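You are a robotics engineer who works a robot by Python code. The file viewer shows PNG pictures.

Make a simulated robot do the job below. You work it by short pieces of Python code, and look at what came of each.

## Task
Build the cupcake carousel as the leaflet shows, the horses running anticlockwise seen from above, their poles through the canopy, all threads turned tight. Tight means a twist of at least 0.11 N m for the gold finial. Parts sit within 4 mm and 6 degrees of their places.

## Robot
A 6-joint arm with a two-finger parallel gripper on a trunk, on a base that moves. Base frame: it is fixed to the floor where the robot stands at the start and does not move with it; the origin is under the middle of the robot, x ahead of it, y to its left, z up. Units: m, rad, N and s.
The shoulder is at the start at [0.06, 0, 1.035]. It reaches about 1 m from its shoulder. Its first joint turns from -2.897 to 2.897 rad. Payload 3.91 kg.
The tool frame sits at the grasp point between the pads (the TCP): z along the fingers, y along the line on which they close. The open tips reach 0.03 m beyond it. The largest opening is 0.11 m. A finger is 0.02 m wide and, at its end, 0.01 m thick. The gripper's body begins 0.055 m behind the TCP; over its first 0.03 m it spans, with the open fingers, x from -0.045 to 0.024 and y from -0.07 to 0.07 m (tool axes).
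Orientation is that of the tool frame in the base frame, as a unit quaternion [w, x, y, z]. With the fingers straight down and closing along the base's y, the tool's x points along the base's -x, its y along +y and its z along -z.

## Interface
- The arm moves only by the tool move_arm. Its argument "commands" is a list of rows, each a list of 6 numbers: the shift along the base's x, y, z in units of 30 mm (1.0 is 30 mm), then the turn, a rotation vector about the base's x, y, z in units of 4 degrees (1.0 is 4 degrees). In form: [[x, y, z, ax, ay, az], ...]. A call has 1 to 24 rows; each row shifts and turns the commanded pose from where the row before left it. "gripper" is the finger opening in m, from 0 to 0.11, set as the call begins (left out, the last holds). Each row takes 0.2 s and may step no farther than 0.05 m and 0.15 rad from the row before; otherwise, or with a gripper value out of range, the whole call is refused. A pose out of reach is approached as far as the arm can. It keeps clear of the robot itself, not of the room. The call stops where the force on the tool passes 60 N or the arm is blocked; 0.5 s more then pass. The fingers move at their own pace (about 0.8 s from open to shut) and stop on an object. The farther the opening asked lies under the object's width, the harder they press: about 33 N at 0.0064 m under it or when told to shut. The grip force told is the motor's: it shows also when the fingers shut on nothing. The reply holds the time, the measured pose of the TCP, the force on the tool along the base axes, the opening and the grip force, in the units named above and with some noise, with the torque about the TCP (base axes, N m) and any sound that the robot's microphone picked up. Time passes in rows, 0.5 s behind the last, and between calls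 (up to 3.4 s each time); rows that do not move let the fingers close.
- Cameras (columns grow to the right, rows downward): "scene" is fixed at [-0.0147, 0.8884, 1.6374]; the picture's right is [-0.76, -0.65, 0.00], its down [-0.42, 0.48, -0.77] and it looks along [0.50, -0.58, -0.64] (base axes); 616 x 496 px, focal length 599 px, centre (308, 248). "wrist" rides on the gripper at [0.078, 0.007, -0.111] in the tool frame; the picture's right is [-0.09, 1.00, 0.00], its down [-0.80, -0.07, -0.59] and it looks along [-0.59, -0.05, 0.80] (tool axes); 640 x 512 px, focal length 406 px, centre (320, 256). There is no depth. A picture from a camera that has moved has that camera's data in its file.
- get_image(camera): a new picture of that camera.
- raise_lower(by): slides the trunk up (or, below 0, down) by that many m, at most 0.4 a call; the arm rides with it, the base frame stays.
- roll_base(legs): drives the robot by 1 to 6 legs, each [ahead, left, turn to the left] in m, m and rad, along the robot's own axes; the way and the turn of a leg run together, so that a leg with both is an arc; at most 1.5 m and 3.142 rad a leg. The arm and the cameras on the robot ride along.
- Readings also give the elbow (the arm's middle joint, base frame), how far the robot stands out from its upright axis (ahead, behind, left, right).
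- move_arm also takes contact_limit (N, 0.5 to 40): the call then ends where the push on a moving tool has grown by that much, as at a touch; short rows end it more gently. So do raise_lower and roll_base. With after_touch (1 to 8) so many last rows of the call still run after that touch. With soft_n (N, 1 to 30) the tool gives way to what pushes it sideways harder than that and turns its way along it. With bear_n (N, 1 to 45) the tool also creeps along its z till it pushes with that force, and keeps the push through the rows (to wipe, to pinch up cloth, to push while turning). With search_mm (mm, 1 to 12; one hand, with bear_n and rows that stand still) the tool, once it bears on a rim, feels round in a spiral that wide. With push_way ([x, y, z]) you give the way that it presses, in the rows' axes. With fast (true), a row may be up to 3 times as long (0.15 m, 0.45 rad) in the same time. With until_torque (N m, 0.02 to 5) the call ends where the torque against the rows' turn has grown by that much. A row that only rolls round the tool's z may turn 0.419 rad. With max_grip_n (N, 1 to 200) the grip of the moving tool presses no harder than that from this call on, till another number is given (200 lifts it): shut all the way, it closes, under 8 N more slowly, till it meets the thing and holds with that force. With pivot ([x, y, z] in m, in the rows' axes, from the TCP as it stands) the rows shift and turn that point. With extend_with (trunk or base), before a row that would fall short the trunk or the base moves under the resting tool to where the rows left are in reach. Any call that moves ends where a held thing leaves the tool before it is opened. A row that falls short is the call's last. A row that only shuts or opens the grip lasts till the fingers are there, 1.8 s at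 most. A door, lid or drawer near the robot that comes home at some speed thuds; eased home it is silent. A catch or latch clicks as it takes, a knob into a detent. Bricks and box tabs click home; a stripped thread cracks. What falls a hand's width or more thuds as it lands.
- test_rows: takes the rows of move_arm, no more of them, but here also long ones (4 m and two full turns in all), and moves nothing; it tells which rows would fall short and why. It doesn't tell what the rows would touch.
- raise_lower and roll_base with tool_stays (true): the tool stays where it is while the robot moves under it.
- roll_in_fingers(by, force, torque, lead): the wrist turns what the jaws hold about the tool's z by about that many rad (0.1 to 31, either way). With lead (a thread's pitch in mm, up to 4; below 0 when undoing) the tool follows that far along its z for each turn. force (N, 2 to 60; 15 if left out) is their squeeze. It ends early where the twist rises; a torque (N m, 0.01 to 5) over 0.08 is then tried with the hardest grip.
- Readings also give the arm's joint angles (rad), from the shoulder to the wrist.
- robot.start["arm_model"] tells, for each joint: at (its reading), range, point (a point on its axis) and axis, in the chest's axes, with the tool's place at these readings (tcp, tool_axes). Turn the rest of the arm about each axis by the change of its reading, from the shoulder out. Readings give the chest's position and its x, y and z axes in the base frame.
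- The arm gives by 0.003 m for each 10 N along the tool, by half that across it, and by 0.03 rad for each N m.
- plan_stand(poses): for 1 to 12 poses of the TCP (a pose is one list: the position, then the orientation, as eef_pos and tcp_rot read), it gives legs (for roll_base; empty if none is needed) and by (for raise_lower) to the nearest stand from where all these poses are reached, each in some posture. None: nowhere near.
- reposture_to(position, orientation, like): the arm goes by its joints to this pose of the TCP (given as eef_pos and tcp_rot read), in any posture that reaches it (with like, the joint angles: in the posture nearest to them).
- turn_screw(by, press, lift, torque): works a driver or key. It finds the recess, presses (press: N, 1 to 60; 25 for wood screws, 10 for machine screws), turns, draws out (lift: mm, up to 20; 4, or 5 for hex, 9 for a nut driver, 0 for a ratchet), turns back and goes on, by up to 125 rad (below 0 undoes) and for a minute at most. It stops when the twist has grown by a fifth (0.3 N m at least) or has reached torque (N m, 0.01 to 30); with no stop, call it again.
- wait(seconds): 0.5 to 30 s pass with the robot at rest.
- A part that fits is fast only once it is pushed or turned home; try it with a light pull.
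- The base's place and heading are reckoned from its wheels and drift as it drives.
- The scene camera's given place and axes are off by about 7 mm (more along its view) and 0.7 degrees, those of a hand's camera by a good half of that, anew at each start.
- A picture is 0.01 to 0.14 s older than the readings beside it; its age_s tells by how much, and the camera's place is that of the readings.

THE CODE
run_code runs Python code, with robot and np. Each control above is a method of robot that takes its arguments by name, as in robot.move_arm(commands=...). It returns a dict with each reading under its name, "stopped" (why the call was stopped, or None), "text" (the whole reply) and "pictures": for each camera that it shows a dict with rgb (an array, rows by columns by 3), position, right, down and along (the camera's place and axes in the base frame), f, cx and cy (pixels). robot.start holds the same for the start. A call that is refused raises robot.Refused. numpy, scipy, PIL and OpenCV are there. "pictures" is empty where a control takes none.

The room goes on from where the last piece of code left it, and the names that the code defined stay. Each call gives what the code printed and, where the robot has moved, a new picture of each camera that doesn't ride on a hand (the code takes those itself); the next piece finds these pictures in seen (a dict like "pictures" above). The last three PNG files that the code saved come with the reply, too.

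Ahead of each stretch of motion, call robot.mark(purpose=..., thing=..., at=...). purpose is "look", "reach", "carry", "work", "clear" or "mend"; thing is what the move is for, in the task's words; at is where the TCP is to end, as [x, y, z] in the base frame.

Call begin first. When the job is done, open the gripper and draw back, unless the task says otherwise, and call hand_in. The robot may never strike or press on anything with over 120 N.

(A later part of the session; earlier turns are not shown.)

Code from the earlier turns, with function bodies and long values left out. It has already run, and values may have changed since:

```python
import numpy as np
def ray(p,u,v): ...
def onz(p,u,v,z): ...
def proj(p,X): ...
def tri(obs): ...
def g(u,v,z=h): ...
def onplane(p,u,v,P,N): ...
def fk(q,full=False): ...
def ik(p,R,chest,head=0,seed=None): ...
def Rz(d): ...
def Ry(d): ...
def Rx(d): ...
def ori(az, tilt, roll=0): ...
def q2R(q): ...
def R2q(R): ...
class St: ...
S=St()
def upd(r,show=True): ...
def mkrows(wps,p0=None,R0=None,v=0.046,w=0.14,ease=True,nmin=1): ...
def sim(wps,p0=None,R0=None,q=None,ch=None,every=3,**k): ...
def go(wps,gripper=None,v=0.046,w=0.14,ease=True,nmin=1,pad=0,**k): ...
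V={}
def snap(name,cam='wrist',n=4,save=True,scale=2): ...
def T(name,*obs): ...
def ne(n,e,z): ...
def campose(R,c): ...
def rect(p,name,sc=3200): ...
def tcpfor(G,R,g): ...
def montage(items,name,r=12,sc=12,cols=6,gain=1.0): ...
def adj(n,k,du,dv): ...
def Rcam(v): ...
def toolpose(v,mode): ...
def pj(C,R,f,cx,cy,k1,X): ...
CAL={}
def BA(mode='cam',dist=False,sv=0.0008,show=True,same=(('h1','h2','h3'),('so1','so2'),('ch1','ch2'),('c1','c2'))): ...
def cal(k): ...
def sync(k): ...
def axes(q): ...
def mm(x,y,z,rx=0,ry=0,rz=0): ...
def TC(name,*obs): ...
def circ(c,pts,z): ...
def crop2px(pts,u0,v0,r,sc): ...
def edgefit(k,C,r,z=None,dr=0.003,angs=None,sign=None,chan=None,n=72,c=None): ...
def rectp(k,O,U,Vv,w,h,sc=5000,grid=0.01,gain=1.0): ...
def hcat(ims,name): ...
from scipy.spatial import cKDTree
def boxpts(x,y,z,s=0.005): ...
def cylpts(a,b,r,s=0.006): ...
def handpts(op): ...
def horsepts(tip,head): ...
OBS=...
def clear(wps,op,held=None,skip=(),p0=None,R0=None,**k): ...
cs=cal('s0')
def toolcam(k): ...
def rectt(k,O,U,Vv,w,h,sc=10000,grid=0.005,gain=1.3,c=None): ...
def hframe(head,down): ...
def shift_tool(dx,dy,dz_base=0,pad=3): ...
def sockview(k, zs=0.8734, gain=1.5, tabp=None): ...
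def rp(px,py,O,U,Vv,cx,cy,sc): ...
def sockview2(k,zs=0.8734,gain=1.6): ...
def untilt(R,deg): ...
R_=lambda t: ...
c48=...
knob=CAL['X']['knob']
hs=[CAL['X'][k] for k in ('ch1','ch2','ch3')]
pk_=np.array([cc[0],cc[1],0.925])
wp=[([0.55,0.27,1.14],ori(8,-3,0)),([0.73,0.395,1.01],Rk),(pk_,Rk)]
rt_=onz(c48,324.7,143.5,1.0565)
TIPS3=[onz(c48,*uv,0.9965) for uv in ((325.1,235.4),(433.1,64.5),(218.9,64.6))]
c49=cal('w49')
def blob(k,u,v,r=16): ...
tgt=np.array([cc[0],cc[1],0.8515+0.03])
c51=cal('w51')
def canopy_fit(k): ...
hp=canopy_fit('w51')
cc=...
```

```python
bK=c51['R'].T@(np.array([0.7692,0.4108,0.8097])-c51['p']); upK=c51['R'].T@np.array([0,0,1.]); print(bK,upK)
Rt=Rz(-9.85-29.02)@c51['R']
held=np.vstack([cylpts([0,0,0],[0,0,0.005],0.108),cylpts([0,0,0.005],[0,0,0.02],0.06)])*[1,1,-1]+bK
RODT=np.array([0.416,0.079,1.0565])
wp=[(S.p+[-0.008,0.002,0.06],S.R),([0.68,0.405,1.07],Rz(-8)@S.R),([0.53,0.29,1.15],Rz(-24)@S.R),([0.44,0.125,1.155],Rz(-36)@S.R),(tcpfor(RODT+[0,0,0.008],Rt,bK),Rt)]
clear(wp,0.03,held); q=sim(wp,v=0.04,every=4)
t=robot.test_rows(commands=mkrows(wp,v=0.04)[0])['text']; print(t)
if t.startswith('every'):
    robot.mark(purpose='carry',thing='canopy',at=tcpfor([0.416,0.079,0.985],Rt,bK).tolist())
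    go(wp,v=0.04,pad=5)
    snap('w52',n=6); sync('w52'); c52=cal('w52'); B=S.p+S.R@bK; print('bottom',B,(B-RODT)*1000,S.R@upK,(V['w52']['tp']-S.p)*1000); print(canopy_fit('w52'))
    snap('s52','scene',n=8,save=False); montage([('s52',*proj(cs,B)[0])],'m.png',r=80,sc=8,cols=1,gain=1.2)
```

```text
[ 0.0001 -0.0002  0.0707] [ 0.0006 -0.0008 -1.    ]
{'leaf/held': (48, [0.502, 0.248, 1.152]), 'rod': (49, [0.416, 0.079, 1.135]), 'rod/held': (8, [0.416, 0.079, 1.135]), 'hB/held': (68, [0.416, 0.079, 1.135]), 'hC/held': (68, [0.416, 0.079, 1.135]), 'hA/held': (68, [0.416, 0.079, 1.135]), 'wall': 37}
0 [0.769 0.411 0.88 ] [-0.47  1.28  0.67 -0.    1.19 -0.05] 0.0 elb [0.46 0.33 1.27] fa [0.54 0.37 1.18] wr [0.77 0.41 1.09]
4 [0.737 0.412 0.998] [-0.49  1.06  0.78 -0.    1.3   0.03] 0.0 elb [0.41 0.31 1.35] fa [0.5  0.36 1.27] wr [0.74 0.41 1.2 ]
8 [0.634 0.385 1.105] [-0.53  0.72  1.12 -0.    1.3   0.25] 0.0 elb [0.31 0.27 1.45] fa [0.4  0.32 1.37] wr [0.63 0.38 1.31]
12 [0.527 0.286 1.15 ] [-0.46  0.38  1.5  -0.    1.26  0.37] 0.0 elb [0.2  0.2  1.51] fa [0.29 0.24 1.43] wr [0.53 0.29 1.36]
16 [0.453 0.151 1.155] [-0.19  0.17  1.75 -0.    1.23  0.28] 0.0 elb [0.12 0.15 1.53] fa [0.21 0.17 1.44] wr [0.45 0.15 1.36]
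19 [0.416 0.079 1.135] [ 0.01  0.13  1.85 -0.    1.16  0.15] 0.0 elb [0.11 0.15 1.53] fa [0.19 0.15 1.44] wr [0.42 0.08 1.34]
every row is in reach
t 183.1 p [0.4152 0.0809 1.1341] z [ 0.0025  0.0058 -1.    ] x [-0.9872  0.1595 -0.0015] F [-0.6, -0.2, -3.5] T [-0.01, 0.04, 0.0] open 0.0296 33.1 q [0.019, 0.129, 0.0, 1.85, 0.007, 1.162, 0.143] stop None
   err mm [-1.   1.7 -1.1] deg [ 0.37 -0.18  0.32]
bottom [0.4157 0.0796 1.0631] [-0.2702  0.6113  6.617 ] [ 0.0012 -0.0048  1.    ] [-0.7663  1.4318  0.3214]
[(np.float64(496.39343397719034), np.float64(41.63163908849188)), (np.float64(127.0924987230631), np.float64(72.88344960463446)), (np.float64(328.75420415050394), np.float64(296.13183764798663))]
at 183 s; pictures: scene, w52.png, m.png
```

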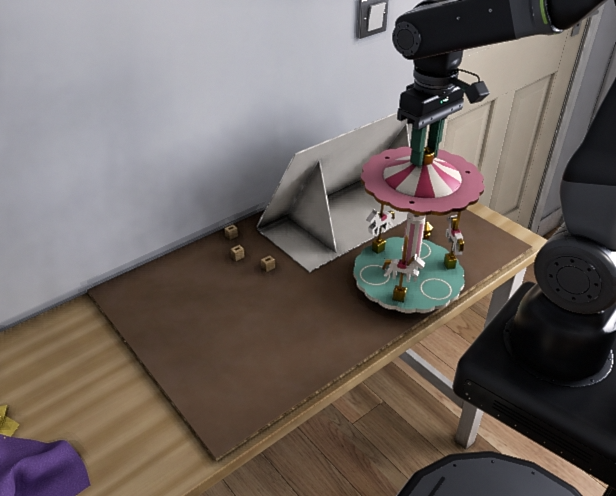

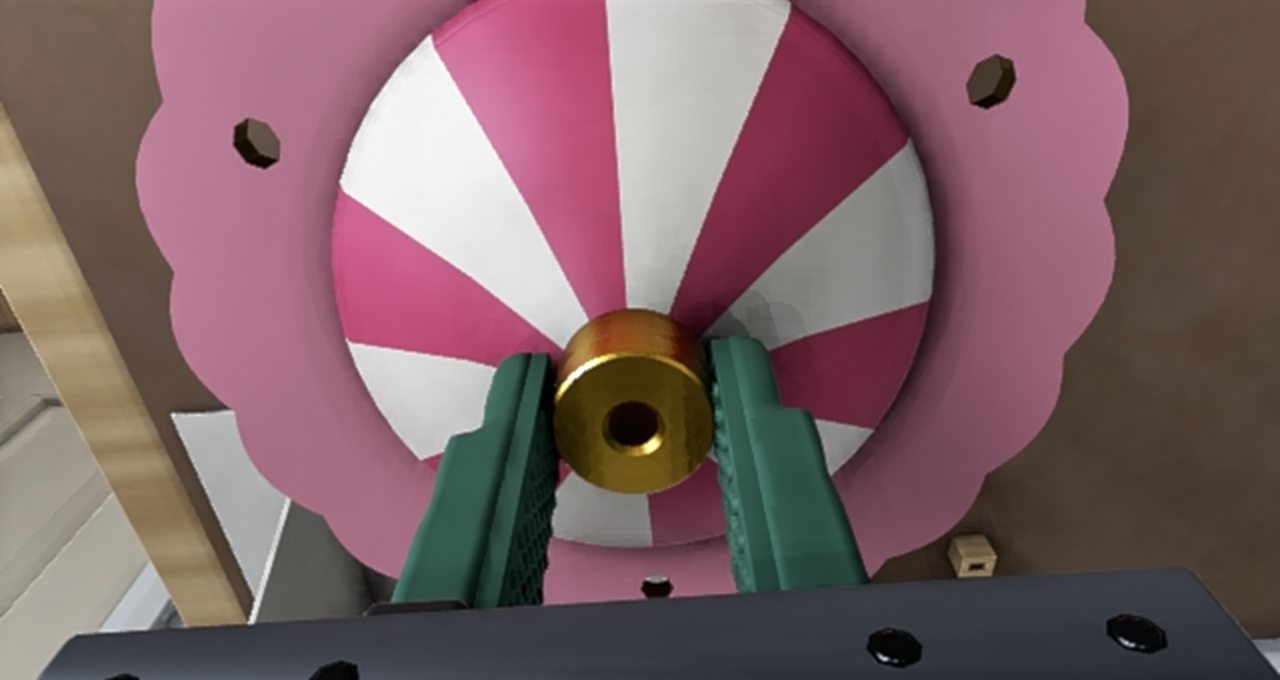

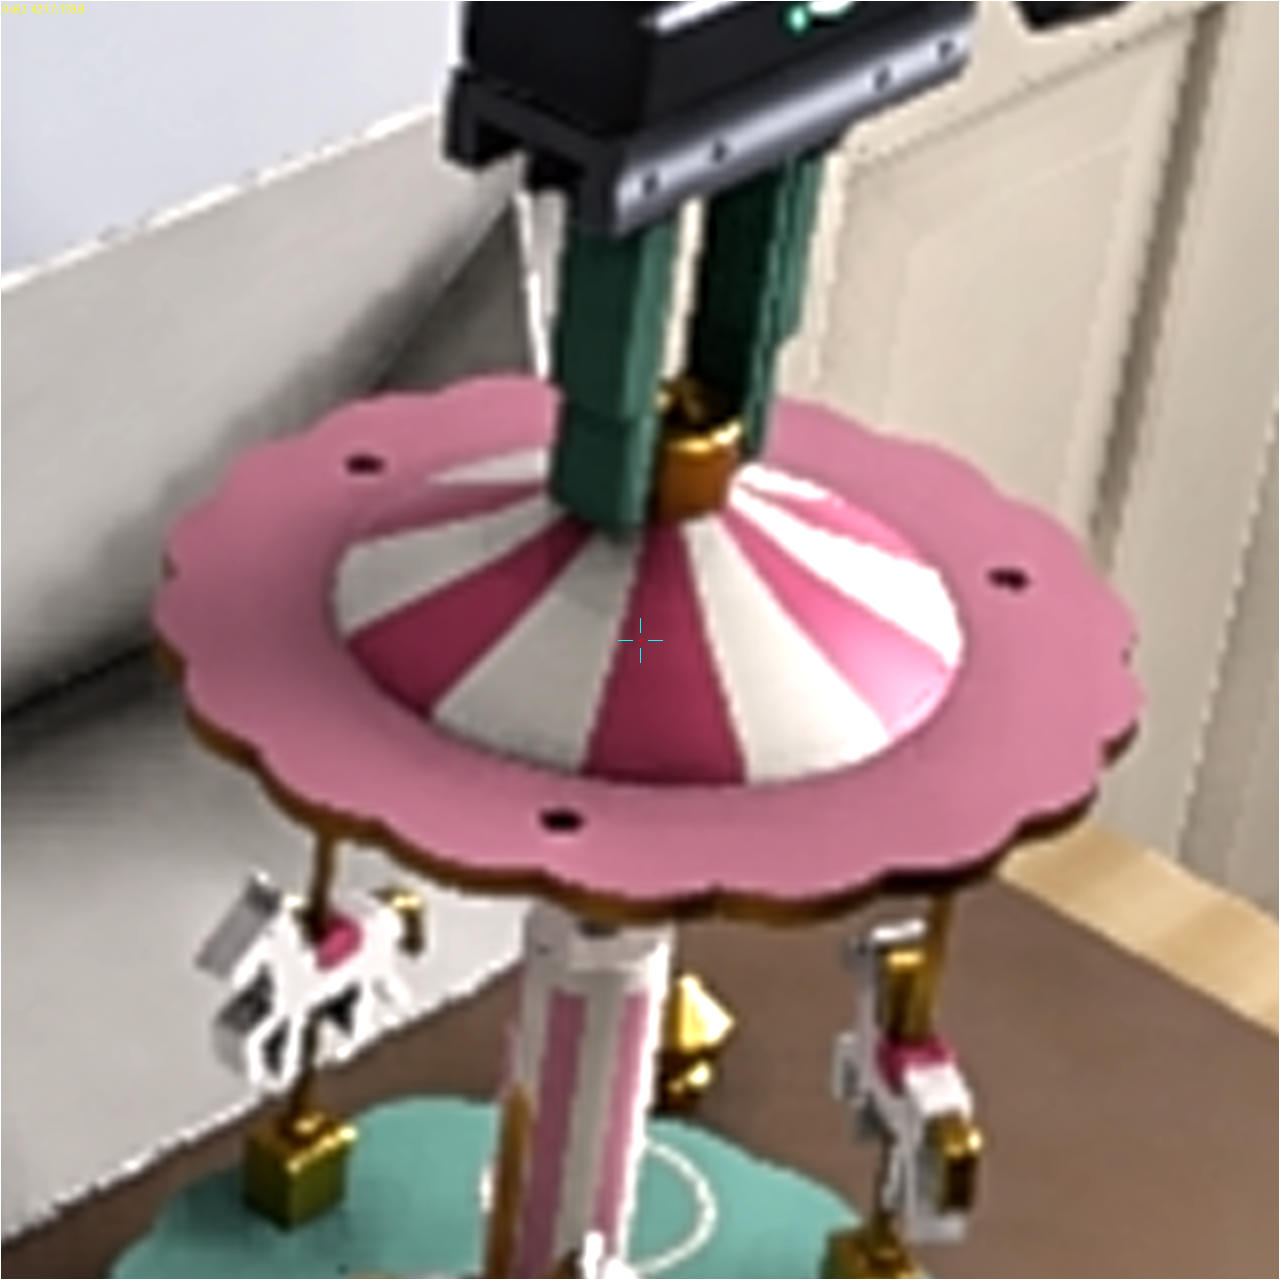

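```python
u0,v0=proj(cs,B)[0]
HH=np.array([onz(cs,u0+(x-640)/8,v0+(y-640)/8,B[2]+0.0048) for x,y in ((364,464),(1008,578),(561,820))]); cc=HH.mean(0); print(cc,[(round(np.linalg.norm((h-cc)[:2]),4),round(np.degrees(np.arctan2(*(h-cc)[1::-1]))%120,2)) for h in HH])
d=((np.array([0.4159,0.0794])-cc[:2])*0.4+(RODT[:2]-B[:2])*0.6)*1000; print(d)
d=np.clip(d,-1.5,1.5)
rows=[mm(d[0],d[1],-2),mm(0,0,-2)]+[mm(0,0,-1.5)]*4+[mm(0,0,-3)]*3+[mm(0,0,-8)]*5
r=upd(robot.move_arm(commands=rows,contact_limit=4))
snap('w53',n=2,save=False); sync('w53'); B=S.p+S.R@bK; print('bottom',B,(B-RODT)*1000,S.R@upK)
```

```text
[0.4173 0.077  1.0679] [(np.float64(0.085), np.float64(110.64)), (np.float64(0.085), np.float64(110.4)), (np.float64(0.0847), np.float64(110.47))]
[-0.4011  0.6017]
t 185.0 p [0.4141 0.0794 1.1268] z [ 0.0006  0.008  -1.    ] x [-0.9872  0.1595  0.0006] F [1.0, -0.5, -3.1] T [-0.03, -0.07, -0.01] open 0.0296 32.8 q [0.023, 0.138, 0.0, 1.864, 0.007, 1.14, 0.14] stop stopped in row 7: the force on the tool changed by as much as was asked; the commanded pose now lies on the row's line, as far along as the tool got
bottom [0.4168 0.0781 1.0569] [ 0.7874 -0.8874  0.4136] [-0.0004 -0.0062  1.    ]
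at 185 s; pictures: scene
```

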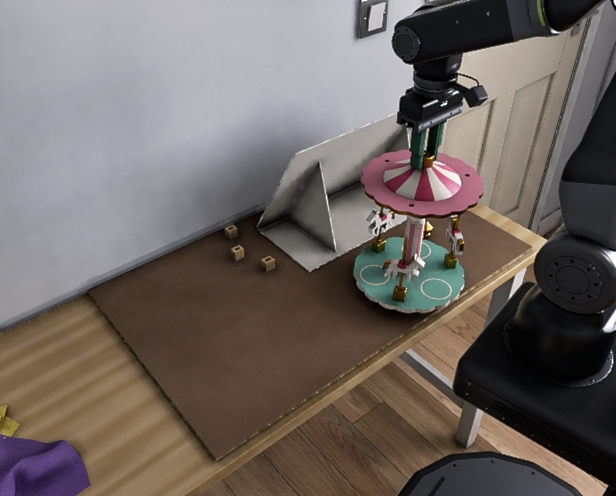

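```python
r=upd(robot.move_arm(commands=[[0]*6]*3,bear_n=6,search_mm=4,push_way=[0,0,-1])); print(r['text'])
snap('w54',n=6); sync('w54'); c54=cal('w54'); B=S.p+S.R@bK; print('bottom',B,(B-RODT)*1000,S.R@upK)
snap('s54','scene',n=8,save=False); montage([('s54',*proj(cs,B)[0])],'m.png',r=80,sc=8,cols=1,gain=1.2)
```

```text
t 197.4 p [0.4154 0.0799 1.0669] z [ 0.  0. -1.] x [-0.9869  0.1614  0.    ] F [3.1, 0.7, -1.7] T [-0.03, -0.06, -0.02] open 0.0296 33.0 q [0.017, 0.243, 0.0, 1.96, 0.0, 0.939, 0.147] stop None
time_s: 197.4
eef_pos: [0.4154, 0.0799, 1.0669]
tcp_rot: [0.0, 0.081, 0.997, 0.0]
contact_force: [3.1, 0.7, -1.7]
mean force: [2.27, -0.41, -1.95]
torque: [-0.03, -0.06, -0.02]
opening: 0.0296
grasp_force: 33.0
joint angles: [0.017, 0.243, 0.0, 1.96, 0.0, 0.939, 0.147]
elbow: [0.1557, 0.1491, 1.5263]
joints allow a turn about the tool's z of: [2.793, -3.142]
trunk travel left (down, up): [-0.511, 0.029]
robot x, y, heading: [0.04, 0.1429, 0.001]
stands out: [0.422, 0.28, 0.28, 0.28]
chest position: [0.0407, 0.149, 1.0957]
chest axes: [[1.0, 0.0036, -0.0008], [-0.0036, 1.0, 0.0001], [0.0008, -0.0001, 1.0]]
bottom [0.4167 0.0778 0.9977] [  0.7076  -1.2489 -58.7686] [0.0009 0.     1.    ]
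at 197 s; pictures: scene, w54.png, m.png
```

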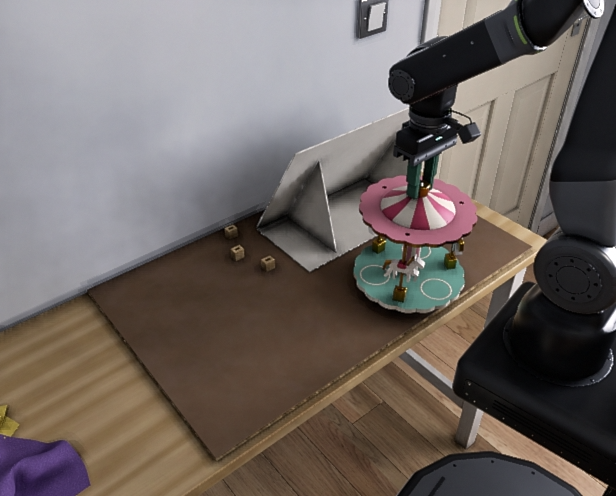

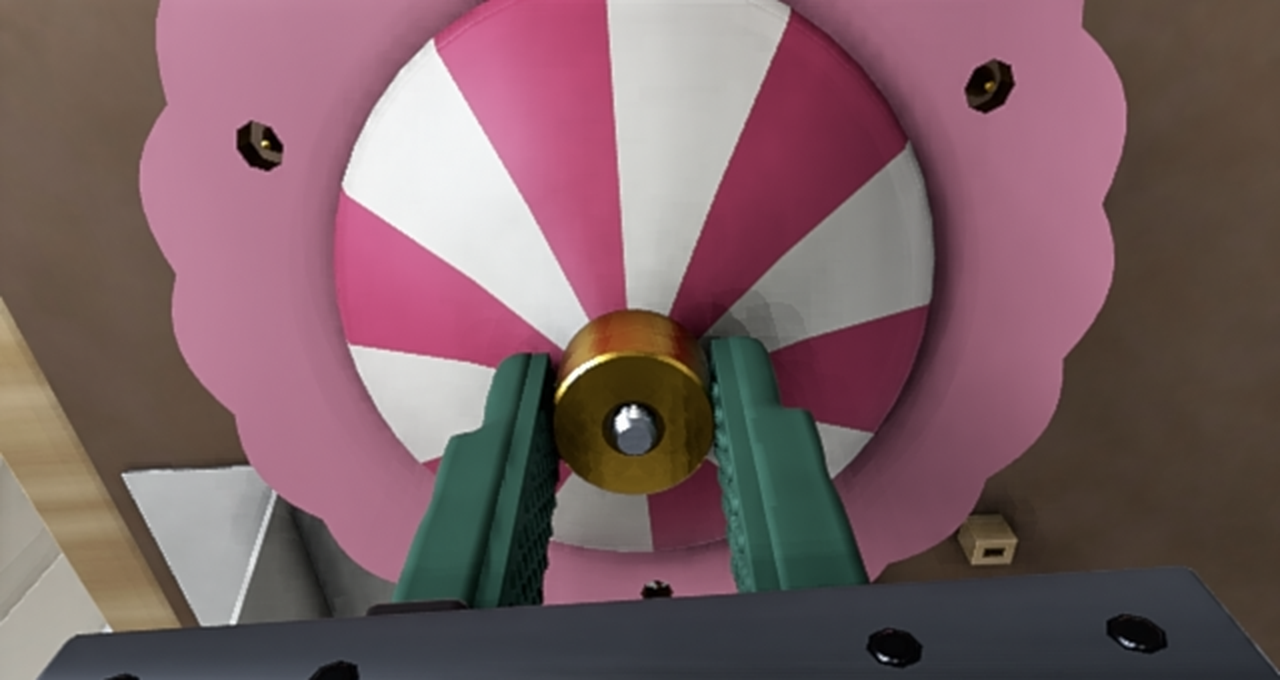

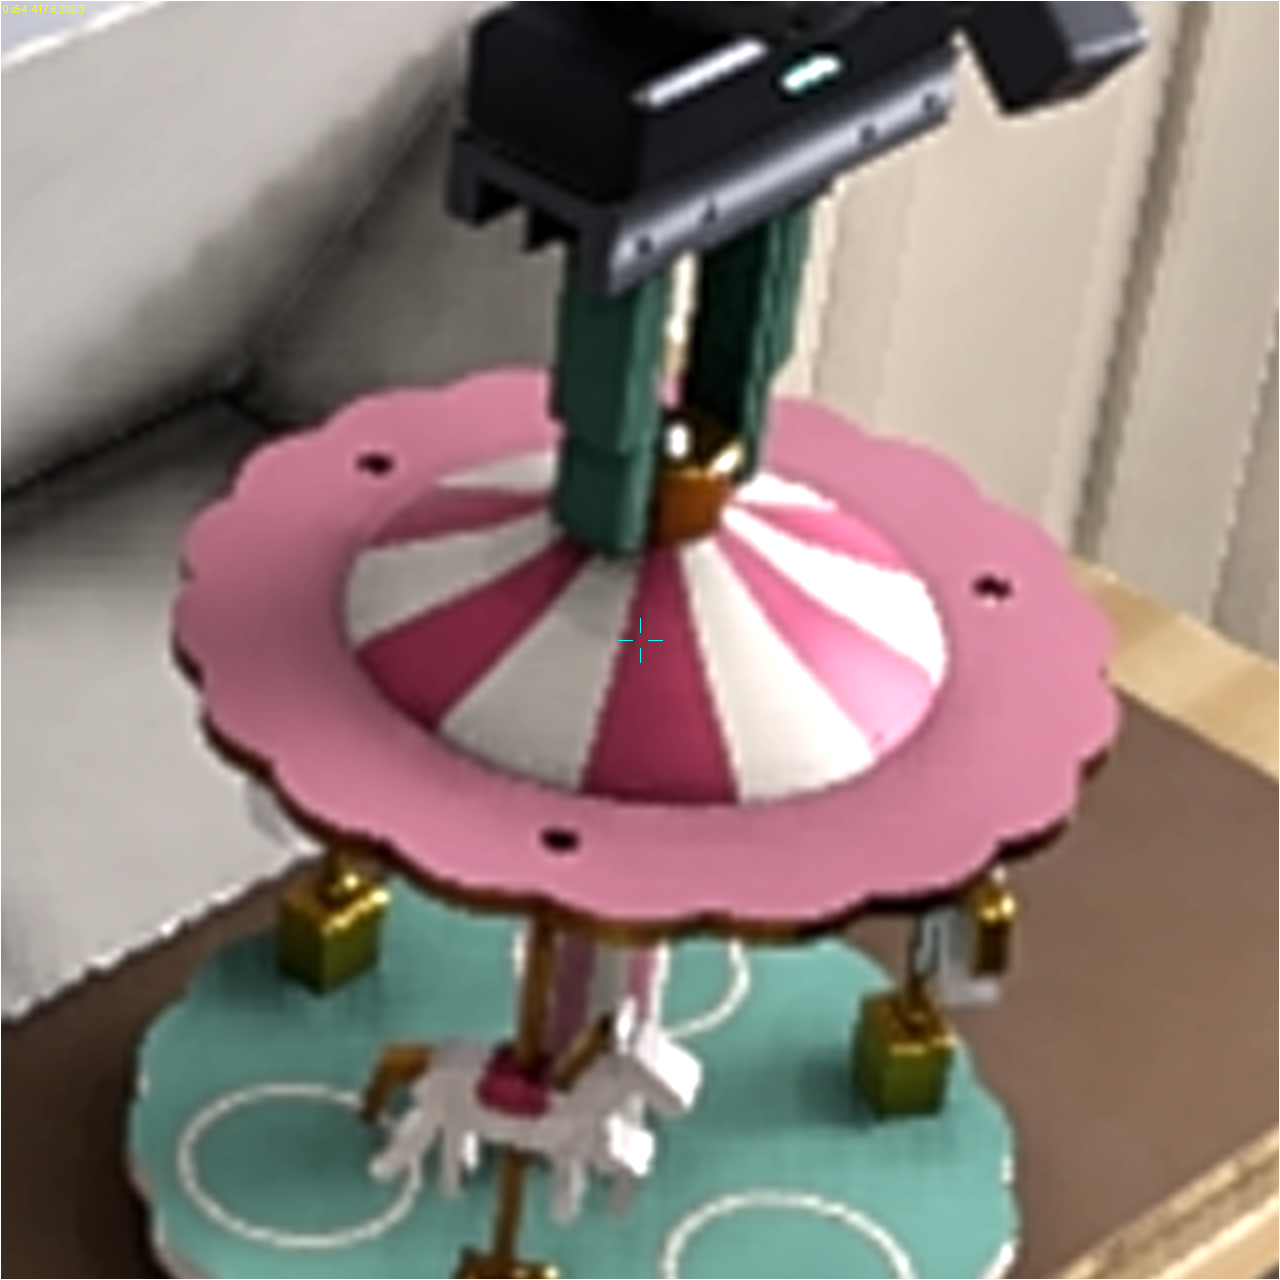

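```python
rows=[mm(0.6,0,-1.5)]+[mm(0,0,-2)]*9
r=upd(robot.move_arm(commands=rows,contact_limit=7))
snap('w55',n=6); sync('w55'); c55=cal('w55'); B=S.p+S.R@bK; print('bottom',B,(B-RODT)*1000,S.R@upK)
# the finial's shape from the earlier views
F=CAL['X']['fin']; print(F)
ims=[]
for k in ('w5','w47','w41','w4'):
    c=cal(k); d=F-c['position']; d[2]=0; d/=np.linalg.norm(d); ims.append(rectp(k,[F[0],F[1],0.83],np.cross(d,[0,0,1.]),[0,0,1],0.04,0.08,sc=10000,grid=0.005,gain=1.4))
hcat(ims,'m.png')
hcat([rectp(k,[F[0],F[1],0.836],[1,0,0],[0,1,0],0.05,0.05,sc=10000,grid=0.005,gain=1.4) for k in ('w5','w30','w48')],'m2.png')
```

```text
t 199.5 p [0.416  0.0797 1.0557] z [-0.002   0.0002 -1.    ] x [-0.9869  0.1614  0.002 ] F [2.8, -1.2, -2.1] T [0.0, -0.04, -0.03] open 0.0296 32.6 q [0.017, 0.264, 0.0, 1.972, 0.0, 0.908, 0.147] stop stopped in row 8: the force on the tool changed by as much as was asked; the commanded pose now lies on the row's line, as far along as the tool got
bottom [0.4163 0.0785 0.9859] [  0.269   -0.5101 -70.5826] [0.0025 0.0004 1.    ]
[ 0.4745 -0.0823  0.8519]
at 199 s; pictures: scene, w55.png, m.png, m2.png
```

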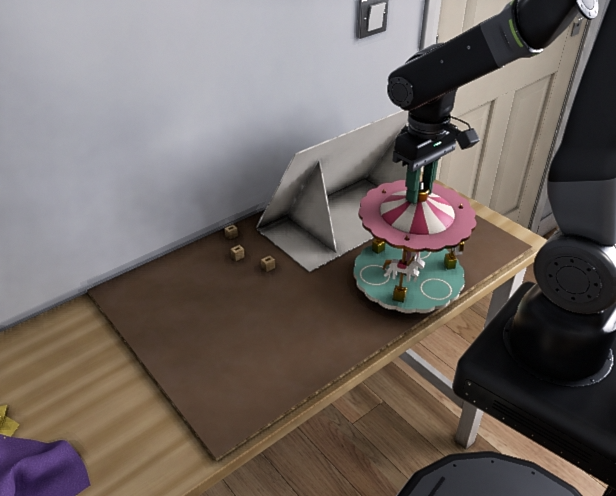

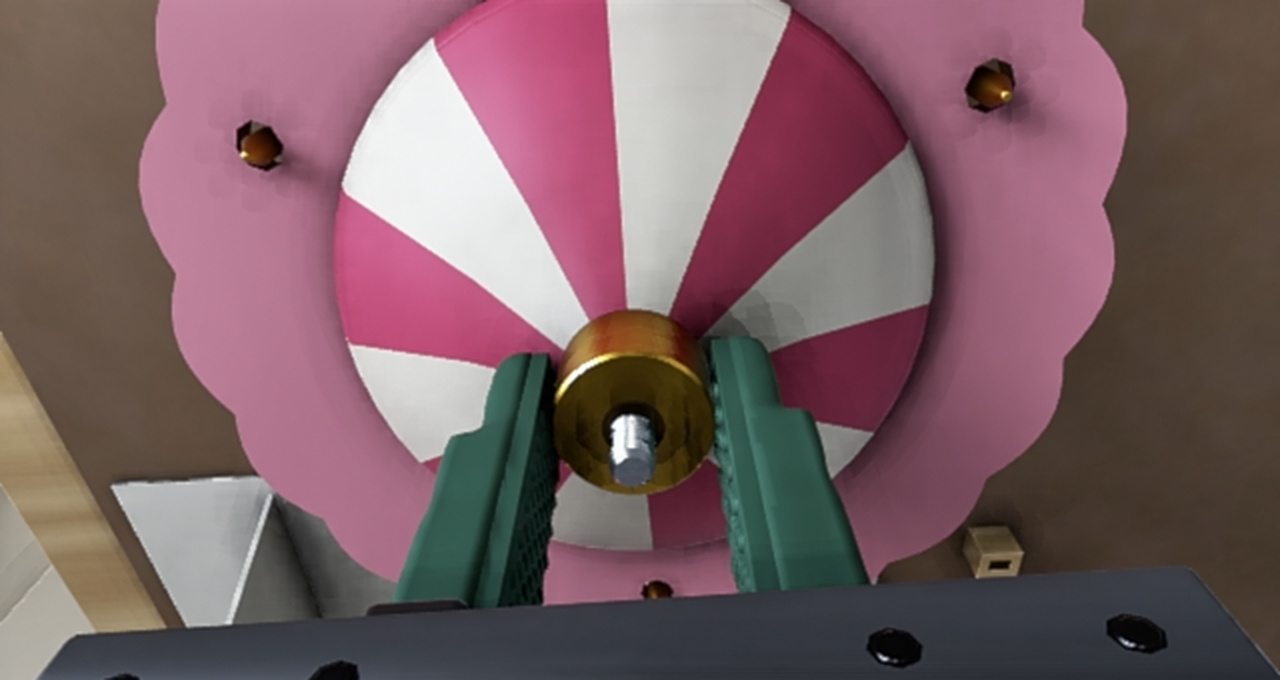

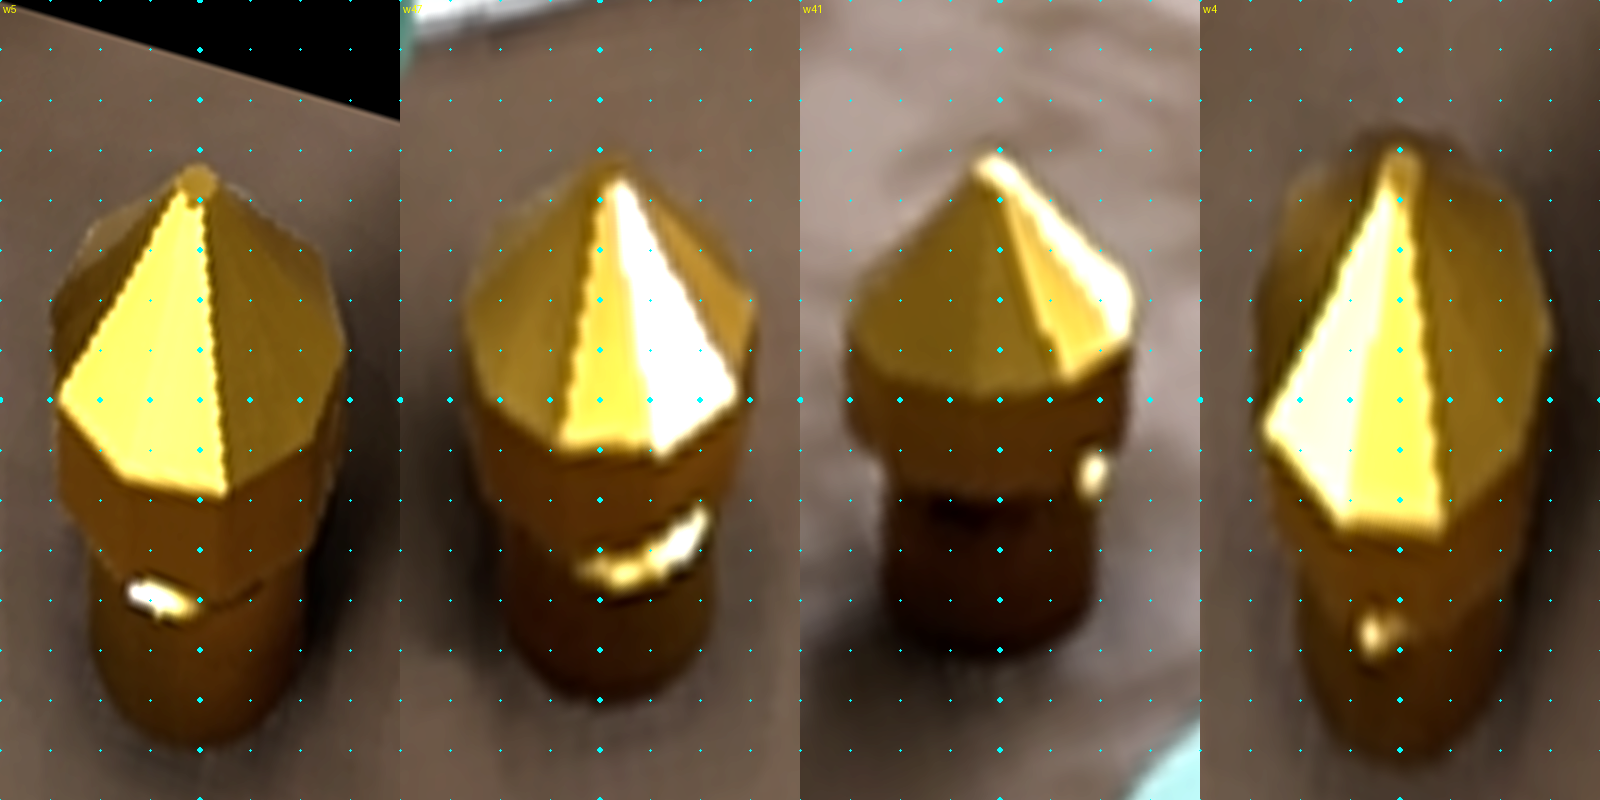

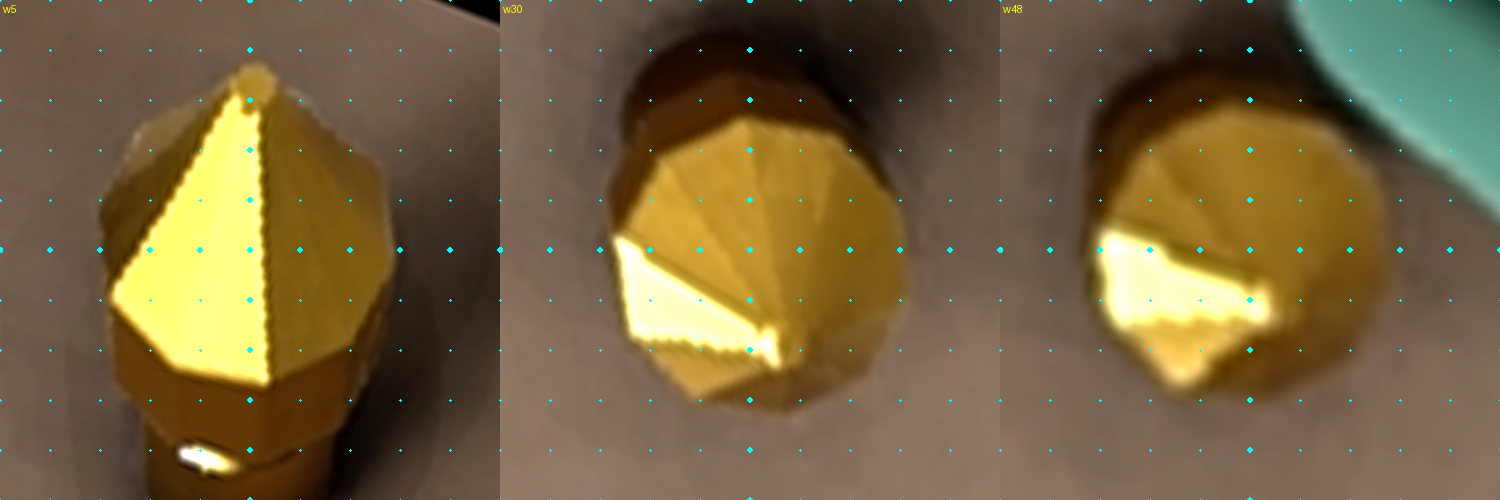

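```python
Rr=np.array([0.416,0.079,0])
OBS['canopy']=np.vstack([cylpts(Rr+[0,0,0.985],Rr+[0,0,0.99],0.108,0.004)]+[cylpts(Rr+[0,0,0.985],Rr+[0,0,0.99+(0.065-r_)*0.7],r_,0.005) for r_ in (0.085,0.06,0.045,0.03) if r_<0.066]+[cylpts(Rr+[0,0,0.989],Rr+[0,0,0.99],r_,0.005) for r_ in (0.095,0.08)]+[cylpts(Rr+[0,0,1.02],Rr+[0,0,1.041],0.015,0.004)])
OBS['deck']=cylpts(Rr+[0,0,0.81],Rr+[0,0,0.85],0.114,0.004)
OBS['gus']=np.array([ne(0.556+t*0.063,-0.046,0.81+t*0.225) for t in np.linspace(0,1,60)])
def armclear(wps,p0=None,R0=None,q=None):
    rows,pk,rk=mkrows(wps,p0,R0,v=0.02,w=0.07,ease=False); q=np.array(S.r['joint angles']) if q is None else q; ch=np.array(S.r['chest position']); out={}
    T_={k:cKDTree(v) for k,v in OBS.items()}
    for i in range(len(pk)):
        q,er=ik(pk[i],rk[i].as_matrix(),ch,seed=q); pts=fk(q,True)[2]+ch; ax=axes(q); a6=-ax[5] if (-ax[5])@(pts[4]-pts[5])>0 else ax[5]
        e=pts[5]+0.068*a6; d=(e-pts[4])/np.linalg.norm(e-pts[4])
        P=np.vstack([cylpts(pts[5]-0.042*a6,pts[5]+0.102*a6,0.045,0.008),cylpts(e,pts[4],0.045,0.008),cylpts(pts[4],pts[3],0.055,0.012),cylpts(pts[1],pts[3],0.065,0.015)])
        for k,t in T_.items():
            dd=t.query(P)[0].min()
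            if dd<out.get(k,(9,))[0]: out[k]=(dd,pk[i].round(3).tolist())
    print('arm',{k:(round(v[0]*1000),v[1]) for k,v in out.items() if v[0]<0.07}); return q
for az in (100,110):
    Rf=ori(az,0,0); pf=np.array([F[0],F[1],0.853])
    wp=[(S.p+[0,0,0.055],S.R),([0.455,-0.04,1.125],ori(az-45,0,0)),([0.478,-0.095,1.06],Rf),([0.478,-0.092,0.95],Rf),(pf+[0,0,0.04],Rf)]
    clear(wp+[(pf,Rf)],0.046); print(armclear(wp+[(pf,Rf)]))
c=cal('w25'); d=Rr-c['position']; d[2]=0; d/=np.linalg.norm(d)
rectp('w25',np.array([0.416,0.0785,1.043])-0.004*d,np.cross(d,[0,0,1.]),[0,0,1],0.02,0.024,sc=40000,grid=0.002).save('m.png')
```

```text
{'leaf': (34, [0.478, -0.094, 1.016]), 'rod': (18, [0.417, 0.079, 1.071]), 'col': (42, [0.417, 0.079, 1.057]), 'hB': (56, [0.475, -0.082, 0.853]), 'hC': (57, [0.417, 0.079, 1.057]), 'hA': (33, [0.475, -0.082, 0.883]), 'canopy': (8, [0.417, 0.079, 1.071]), 'deck': (45, [0.475, -0.082, 0.853]), 'gus': (58, [0.475, -0.082, 0.853])}
arm {'leaf': (47, [0.475, -0.082, 0.873]), 'hB': (47, [0.475, -0.082, 0.853]), 'canopy': (24, [0.475, -0.082, 0.853])}
[ 0.403   0.9083  0.      1.7439 -0.0019  0.4883 -2.1467]
{'leaf': (35, [0.478, -0.094, 1.015]), 'rod': (18, [0.417, 0.079, 1.071]), 'col': (42, [0.417, 0.079, 1.057]), 'hB': (46, [0.475, -0.082, 0.853]), 'hC': (57, [0.417, 0.079, 1.057]), 'hA': (45, [0.475, -0.082, 0.883]), 'canopy': (8, [0.417, 0.079, 1.071]), 'deck': (49, [0.475, -0.082, 0.868]), 'gus': (56, [0.475, -0.082, 0.853])}
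arm {'leaf': (47, [0.475, -0.082, 0.873]), 'hB': (47, [0.475, -0.082, 0.853]), 'canopy': (24, [0.475, -0.082, 0.853])}
[ 0.403   0.9083  0.      1.7439 -0.0019  0.4884 -2.3212]
at 199 s; pictures: m.png
```

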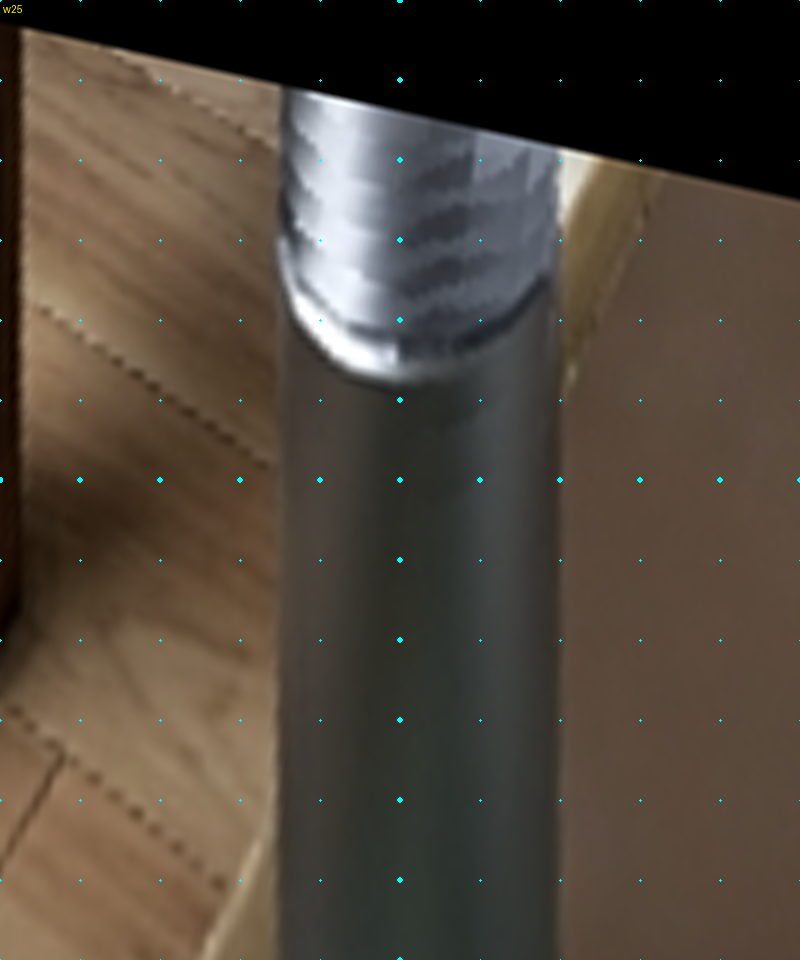

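```python
Rf=ori(100,0,0); pf=np.array([F[0],F[1],0.853])
wp=[(S.p+[0,0,0.055],S.R),([0.455,-0.04,1.125],ori(55,0,0)),([0.478,-0.098,1.07],Rf),([0.477,-0.094,0.96],Rf),(pf+[0,0,0.045],Rf)]
clear(wp[1:]+[(pf,Rf)],0.048,p0=wp[0][0],R0=S.R)
t=robot.test_rows(commands=mkrows(wp)[0][:24])['text']; print(t,len(mkrows(wp)[0]))
if t.startswith('every'):
    robot.mark(purpose='clear',thing='canopy',at=(S.p+[0,0,0.055]).tolist())
    upd(robot.move_arm(commands=[[0]*6],gripper=0.048),show=False); sync('w55')
    robot.mark(purpose='reach',thing='gold finial',at=pf.tolist())
    go(wp,pad=4)
    snap('w56',n=6); sync('w56'); c56=cal('w56'); print(proj(c56,F))
    rectp('w56',[F[0],F[1],0.8365],[1,0,0],[0,1,0],0.06,0.06,sc=14000,grid=0.005,gain=1.4).save('m.png')
```

```text
{'leaf': (34, [0.478, -0.097, 1.016]), 'rod': (29, [0.42, 0.066, 1.115]), 'hB': (56, [0.475, -0.082, 0.853]), 'hA': (33, [0.475, -0.082, 0.883]), 'canopy': (16, [0.475, -0.082, 0.868]), 'deck': (45, [0.475, -0.082, 0.853]), 'gus': (58, [0.475, -0.082, 0.853])}
every row is in reach 21
t 205.8 p [ 0.4741 -0.0815  0.8978] z [-0.0059  0.0023 -1.    ] x [ 0.1705 -0.9854 -0.0033] F [-0.1, 0.1, -0.7] T [-0.01, 0.03, -0.02] open 0.0478 0.0 q [0.407, 0.806, 0.0, 1.745, -0.002, 0.597, -2.145] stop None
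   err mm [-0.4  0.8 -0.2] deg [ 0.13  0.34 -0.18]
[[323.5955 174.156 ]]
at 206 s; pictures: scene, w56.png, m.png
```

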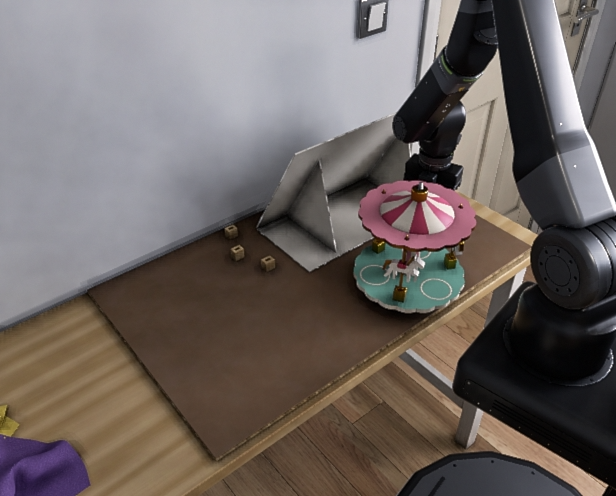

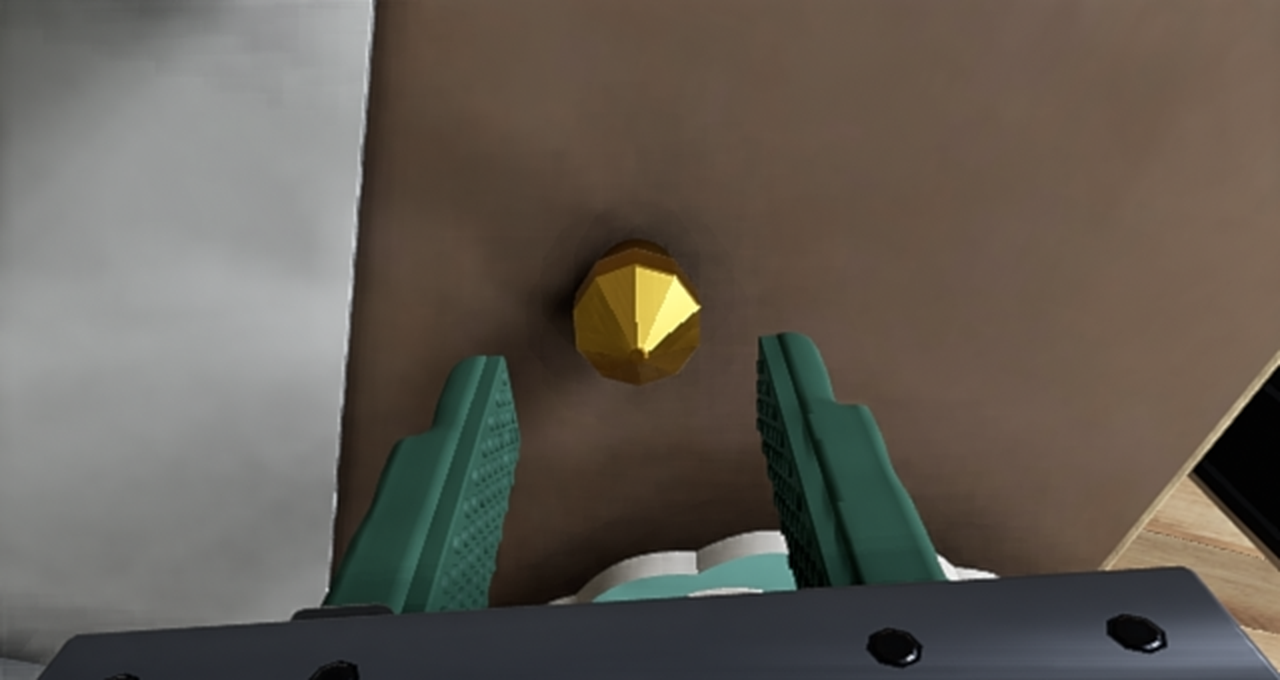

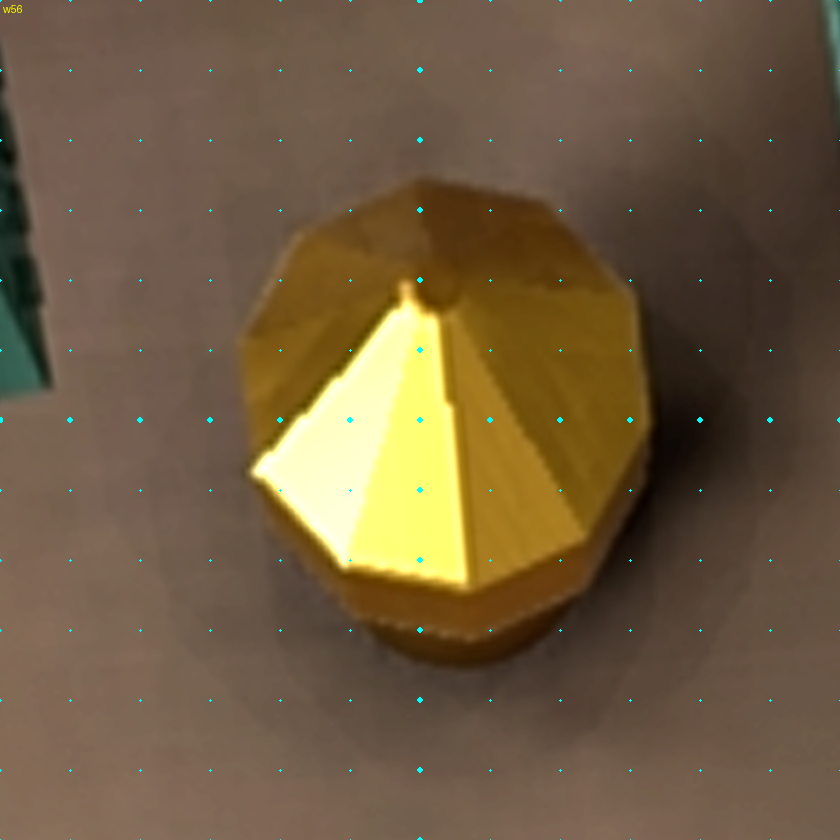

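```python
Fx=np.array([0.4766,-0.0800])
go([([Fx[0],Fx[1],0.852],Rz(-3.1)@S.R)],v=0.015,pad=3,gripper=0.042,contact_limit=8)
snap('w57',n=6); sync('w57'); c57=cal('w57'); print(S.p)
rectt('w57',[0,0,S.p[2]-0.8365],[0,1,0],[1,0,0],0.06,0.06,sc=14000).save('m.png')
```

```text
t 208.4 p [ 0.4706 -0.0814  0.8521] z [-0.0043  0.0012 -1.    ] x [ 0.1214 -0.9926 -0.0017] F [0.1, 0.0, -0.2] T [0.0, -0.01, -0.01] open 0.0418 0.1 q [0.408, 0.908, 0.0, 1.752, 0.0, 0.485, -2.098] stop None
   err mm [-6.  -1.4  0.1] deg [-0.1  -0.05  0.22]
[ 0.4717 -0.0811  0.8534]
at 208 s; pictures: scene, w57.png, m.png
```

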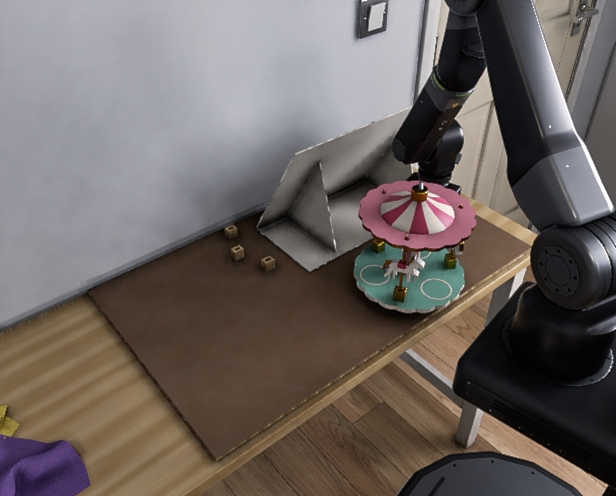

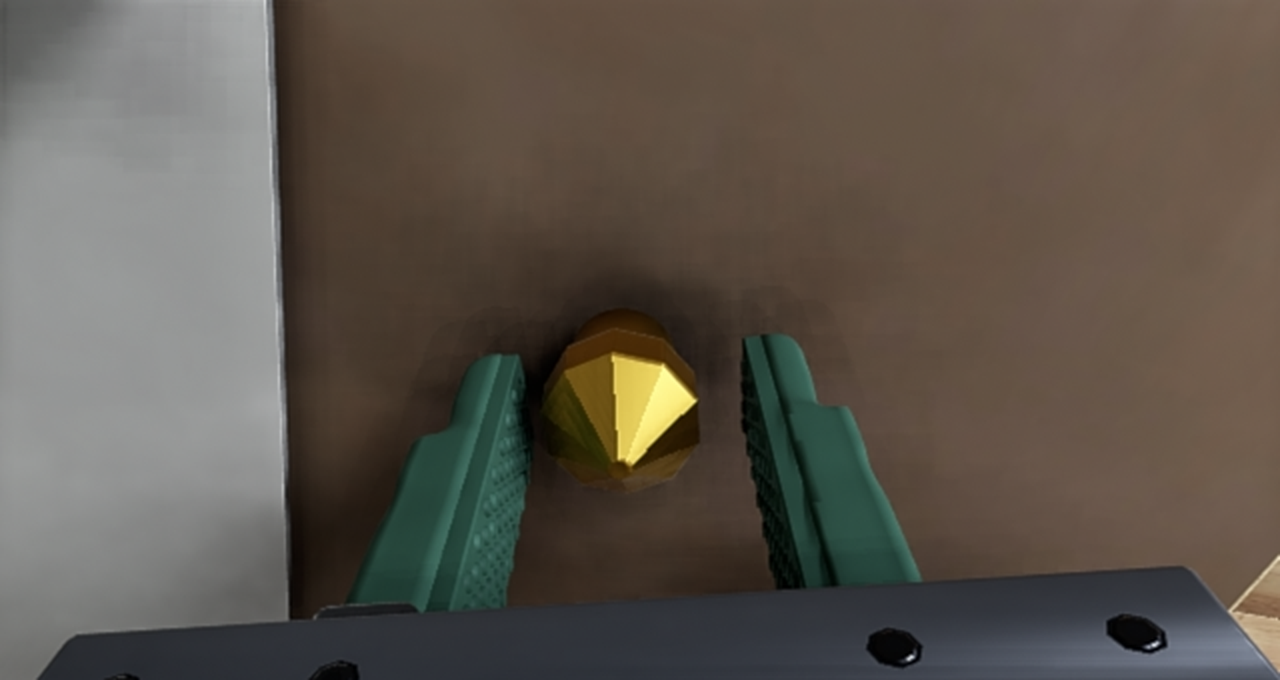

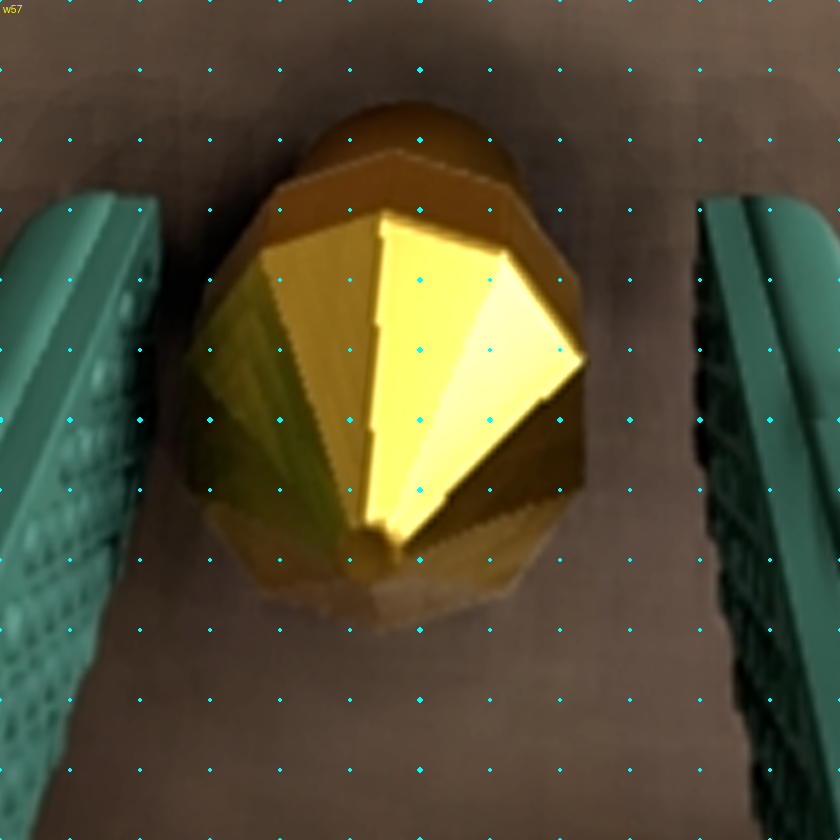

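```python
print(S.r['text'])
d=S.R@np.array([-0.2,-2.4,0])
upd(robot.move_arm(commands=[mm(d[0],d[1],-1.0)]+[[0]*6]*2),show=True)
snap('w58',n=4,save=False); sync('w58')
rectt('w58',[0,0,S.p[2]-0.8365],[0,1,0],[1,0,0],0.06,0.06,sc=14000).save('m.png')
```

```text
time_s: 208.4
eef_pos: [0.4706, -0.0814, 0.8521]
tcp_rot: [0.001, 0.749, -0.663, -0.002]
contact_force: [0.1, 0.0, -0.2]
mean force: [-0.05, 0.15, 0.17]
torque: [0.0, -0.01, -0.01]
opening: 0.0418
grasp_force: 0.1
joint angles: [0.408, 0.908, 0.0, 1.752, 0.0, 0.485, -2.098]
elbow: [0.3832, 0.0301, 1.3988]
joints allow a turn about the tool's z of: [5.061, -0.873]
trunk travel left (down, up): [-0.511, 0.029]
robot x, y, heading: [0.0399, 0.1429, 0.001]
stands out: [0.514, 0.28, 0.28, 0.334]
chest position: [0.041, 0.1483, 1.0955]
chest axes: [[1.0, 0.0036, -0.0012], [-0.0036, 1.0, 0.0008], [0.0012, -0.0008, 1.0]]
t 209.1 p [ 0.4748 -0.0807  0.8504] z [-0.0043  0.0012 -1.    ] x [ 0.1214 -0.9926 -0.0017] F [0.9, -0.6, 0.2] T [0.01, -0.02, -0.04] open 0.0418 0.1 q [0.407, 0.911, 0.0, 1.744, 0.0, 0.489, -2.094] stop None
at 209 s; pictures: scene, m.png
```

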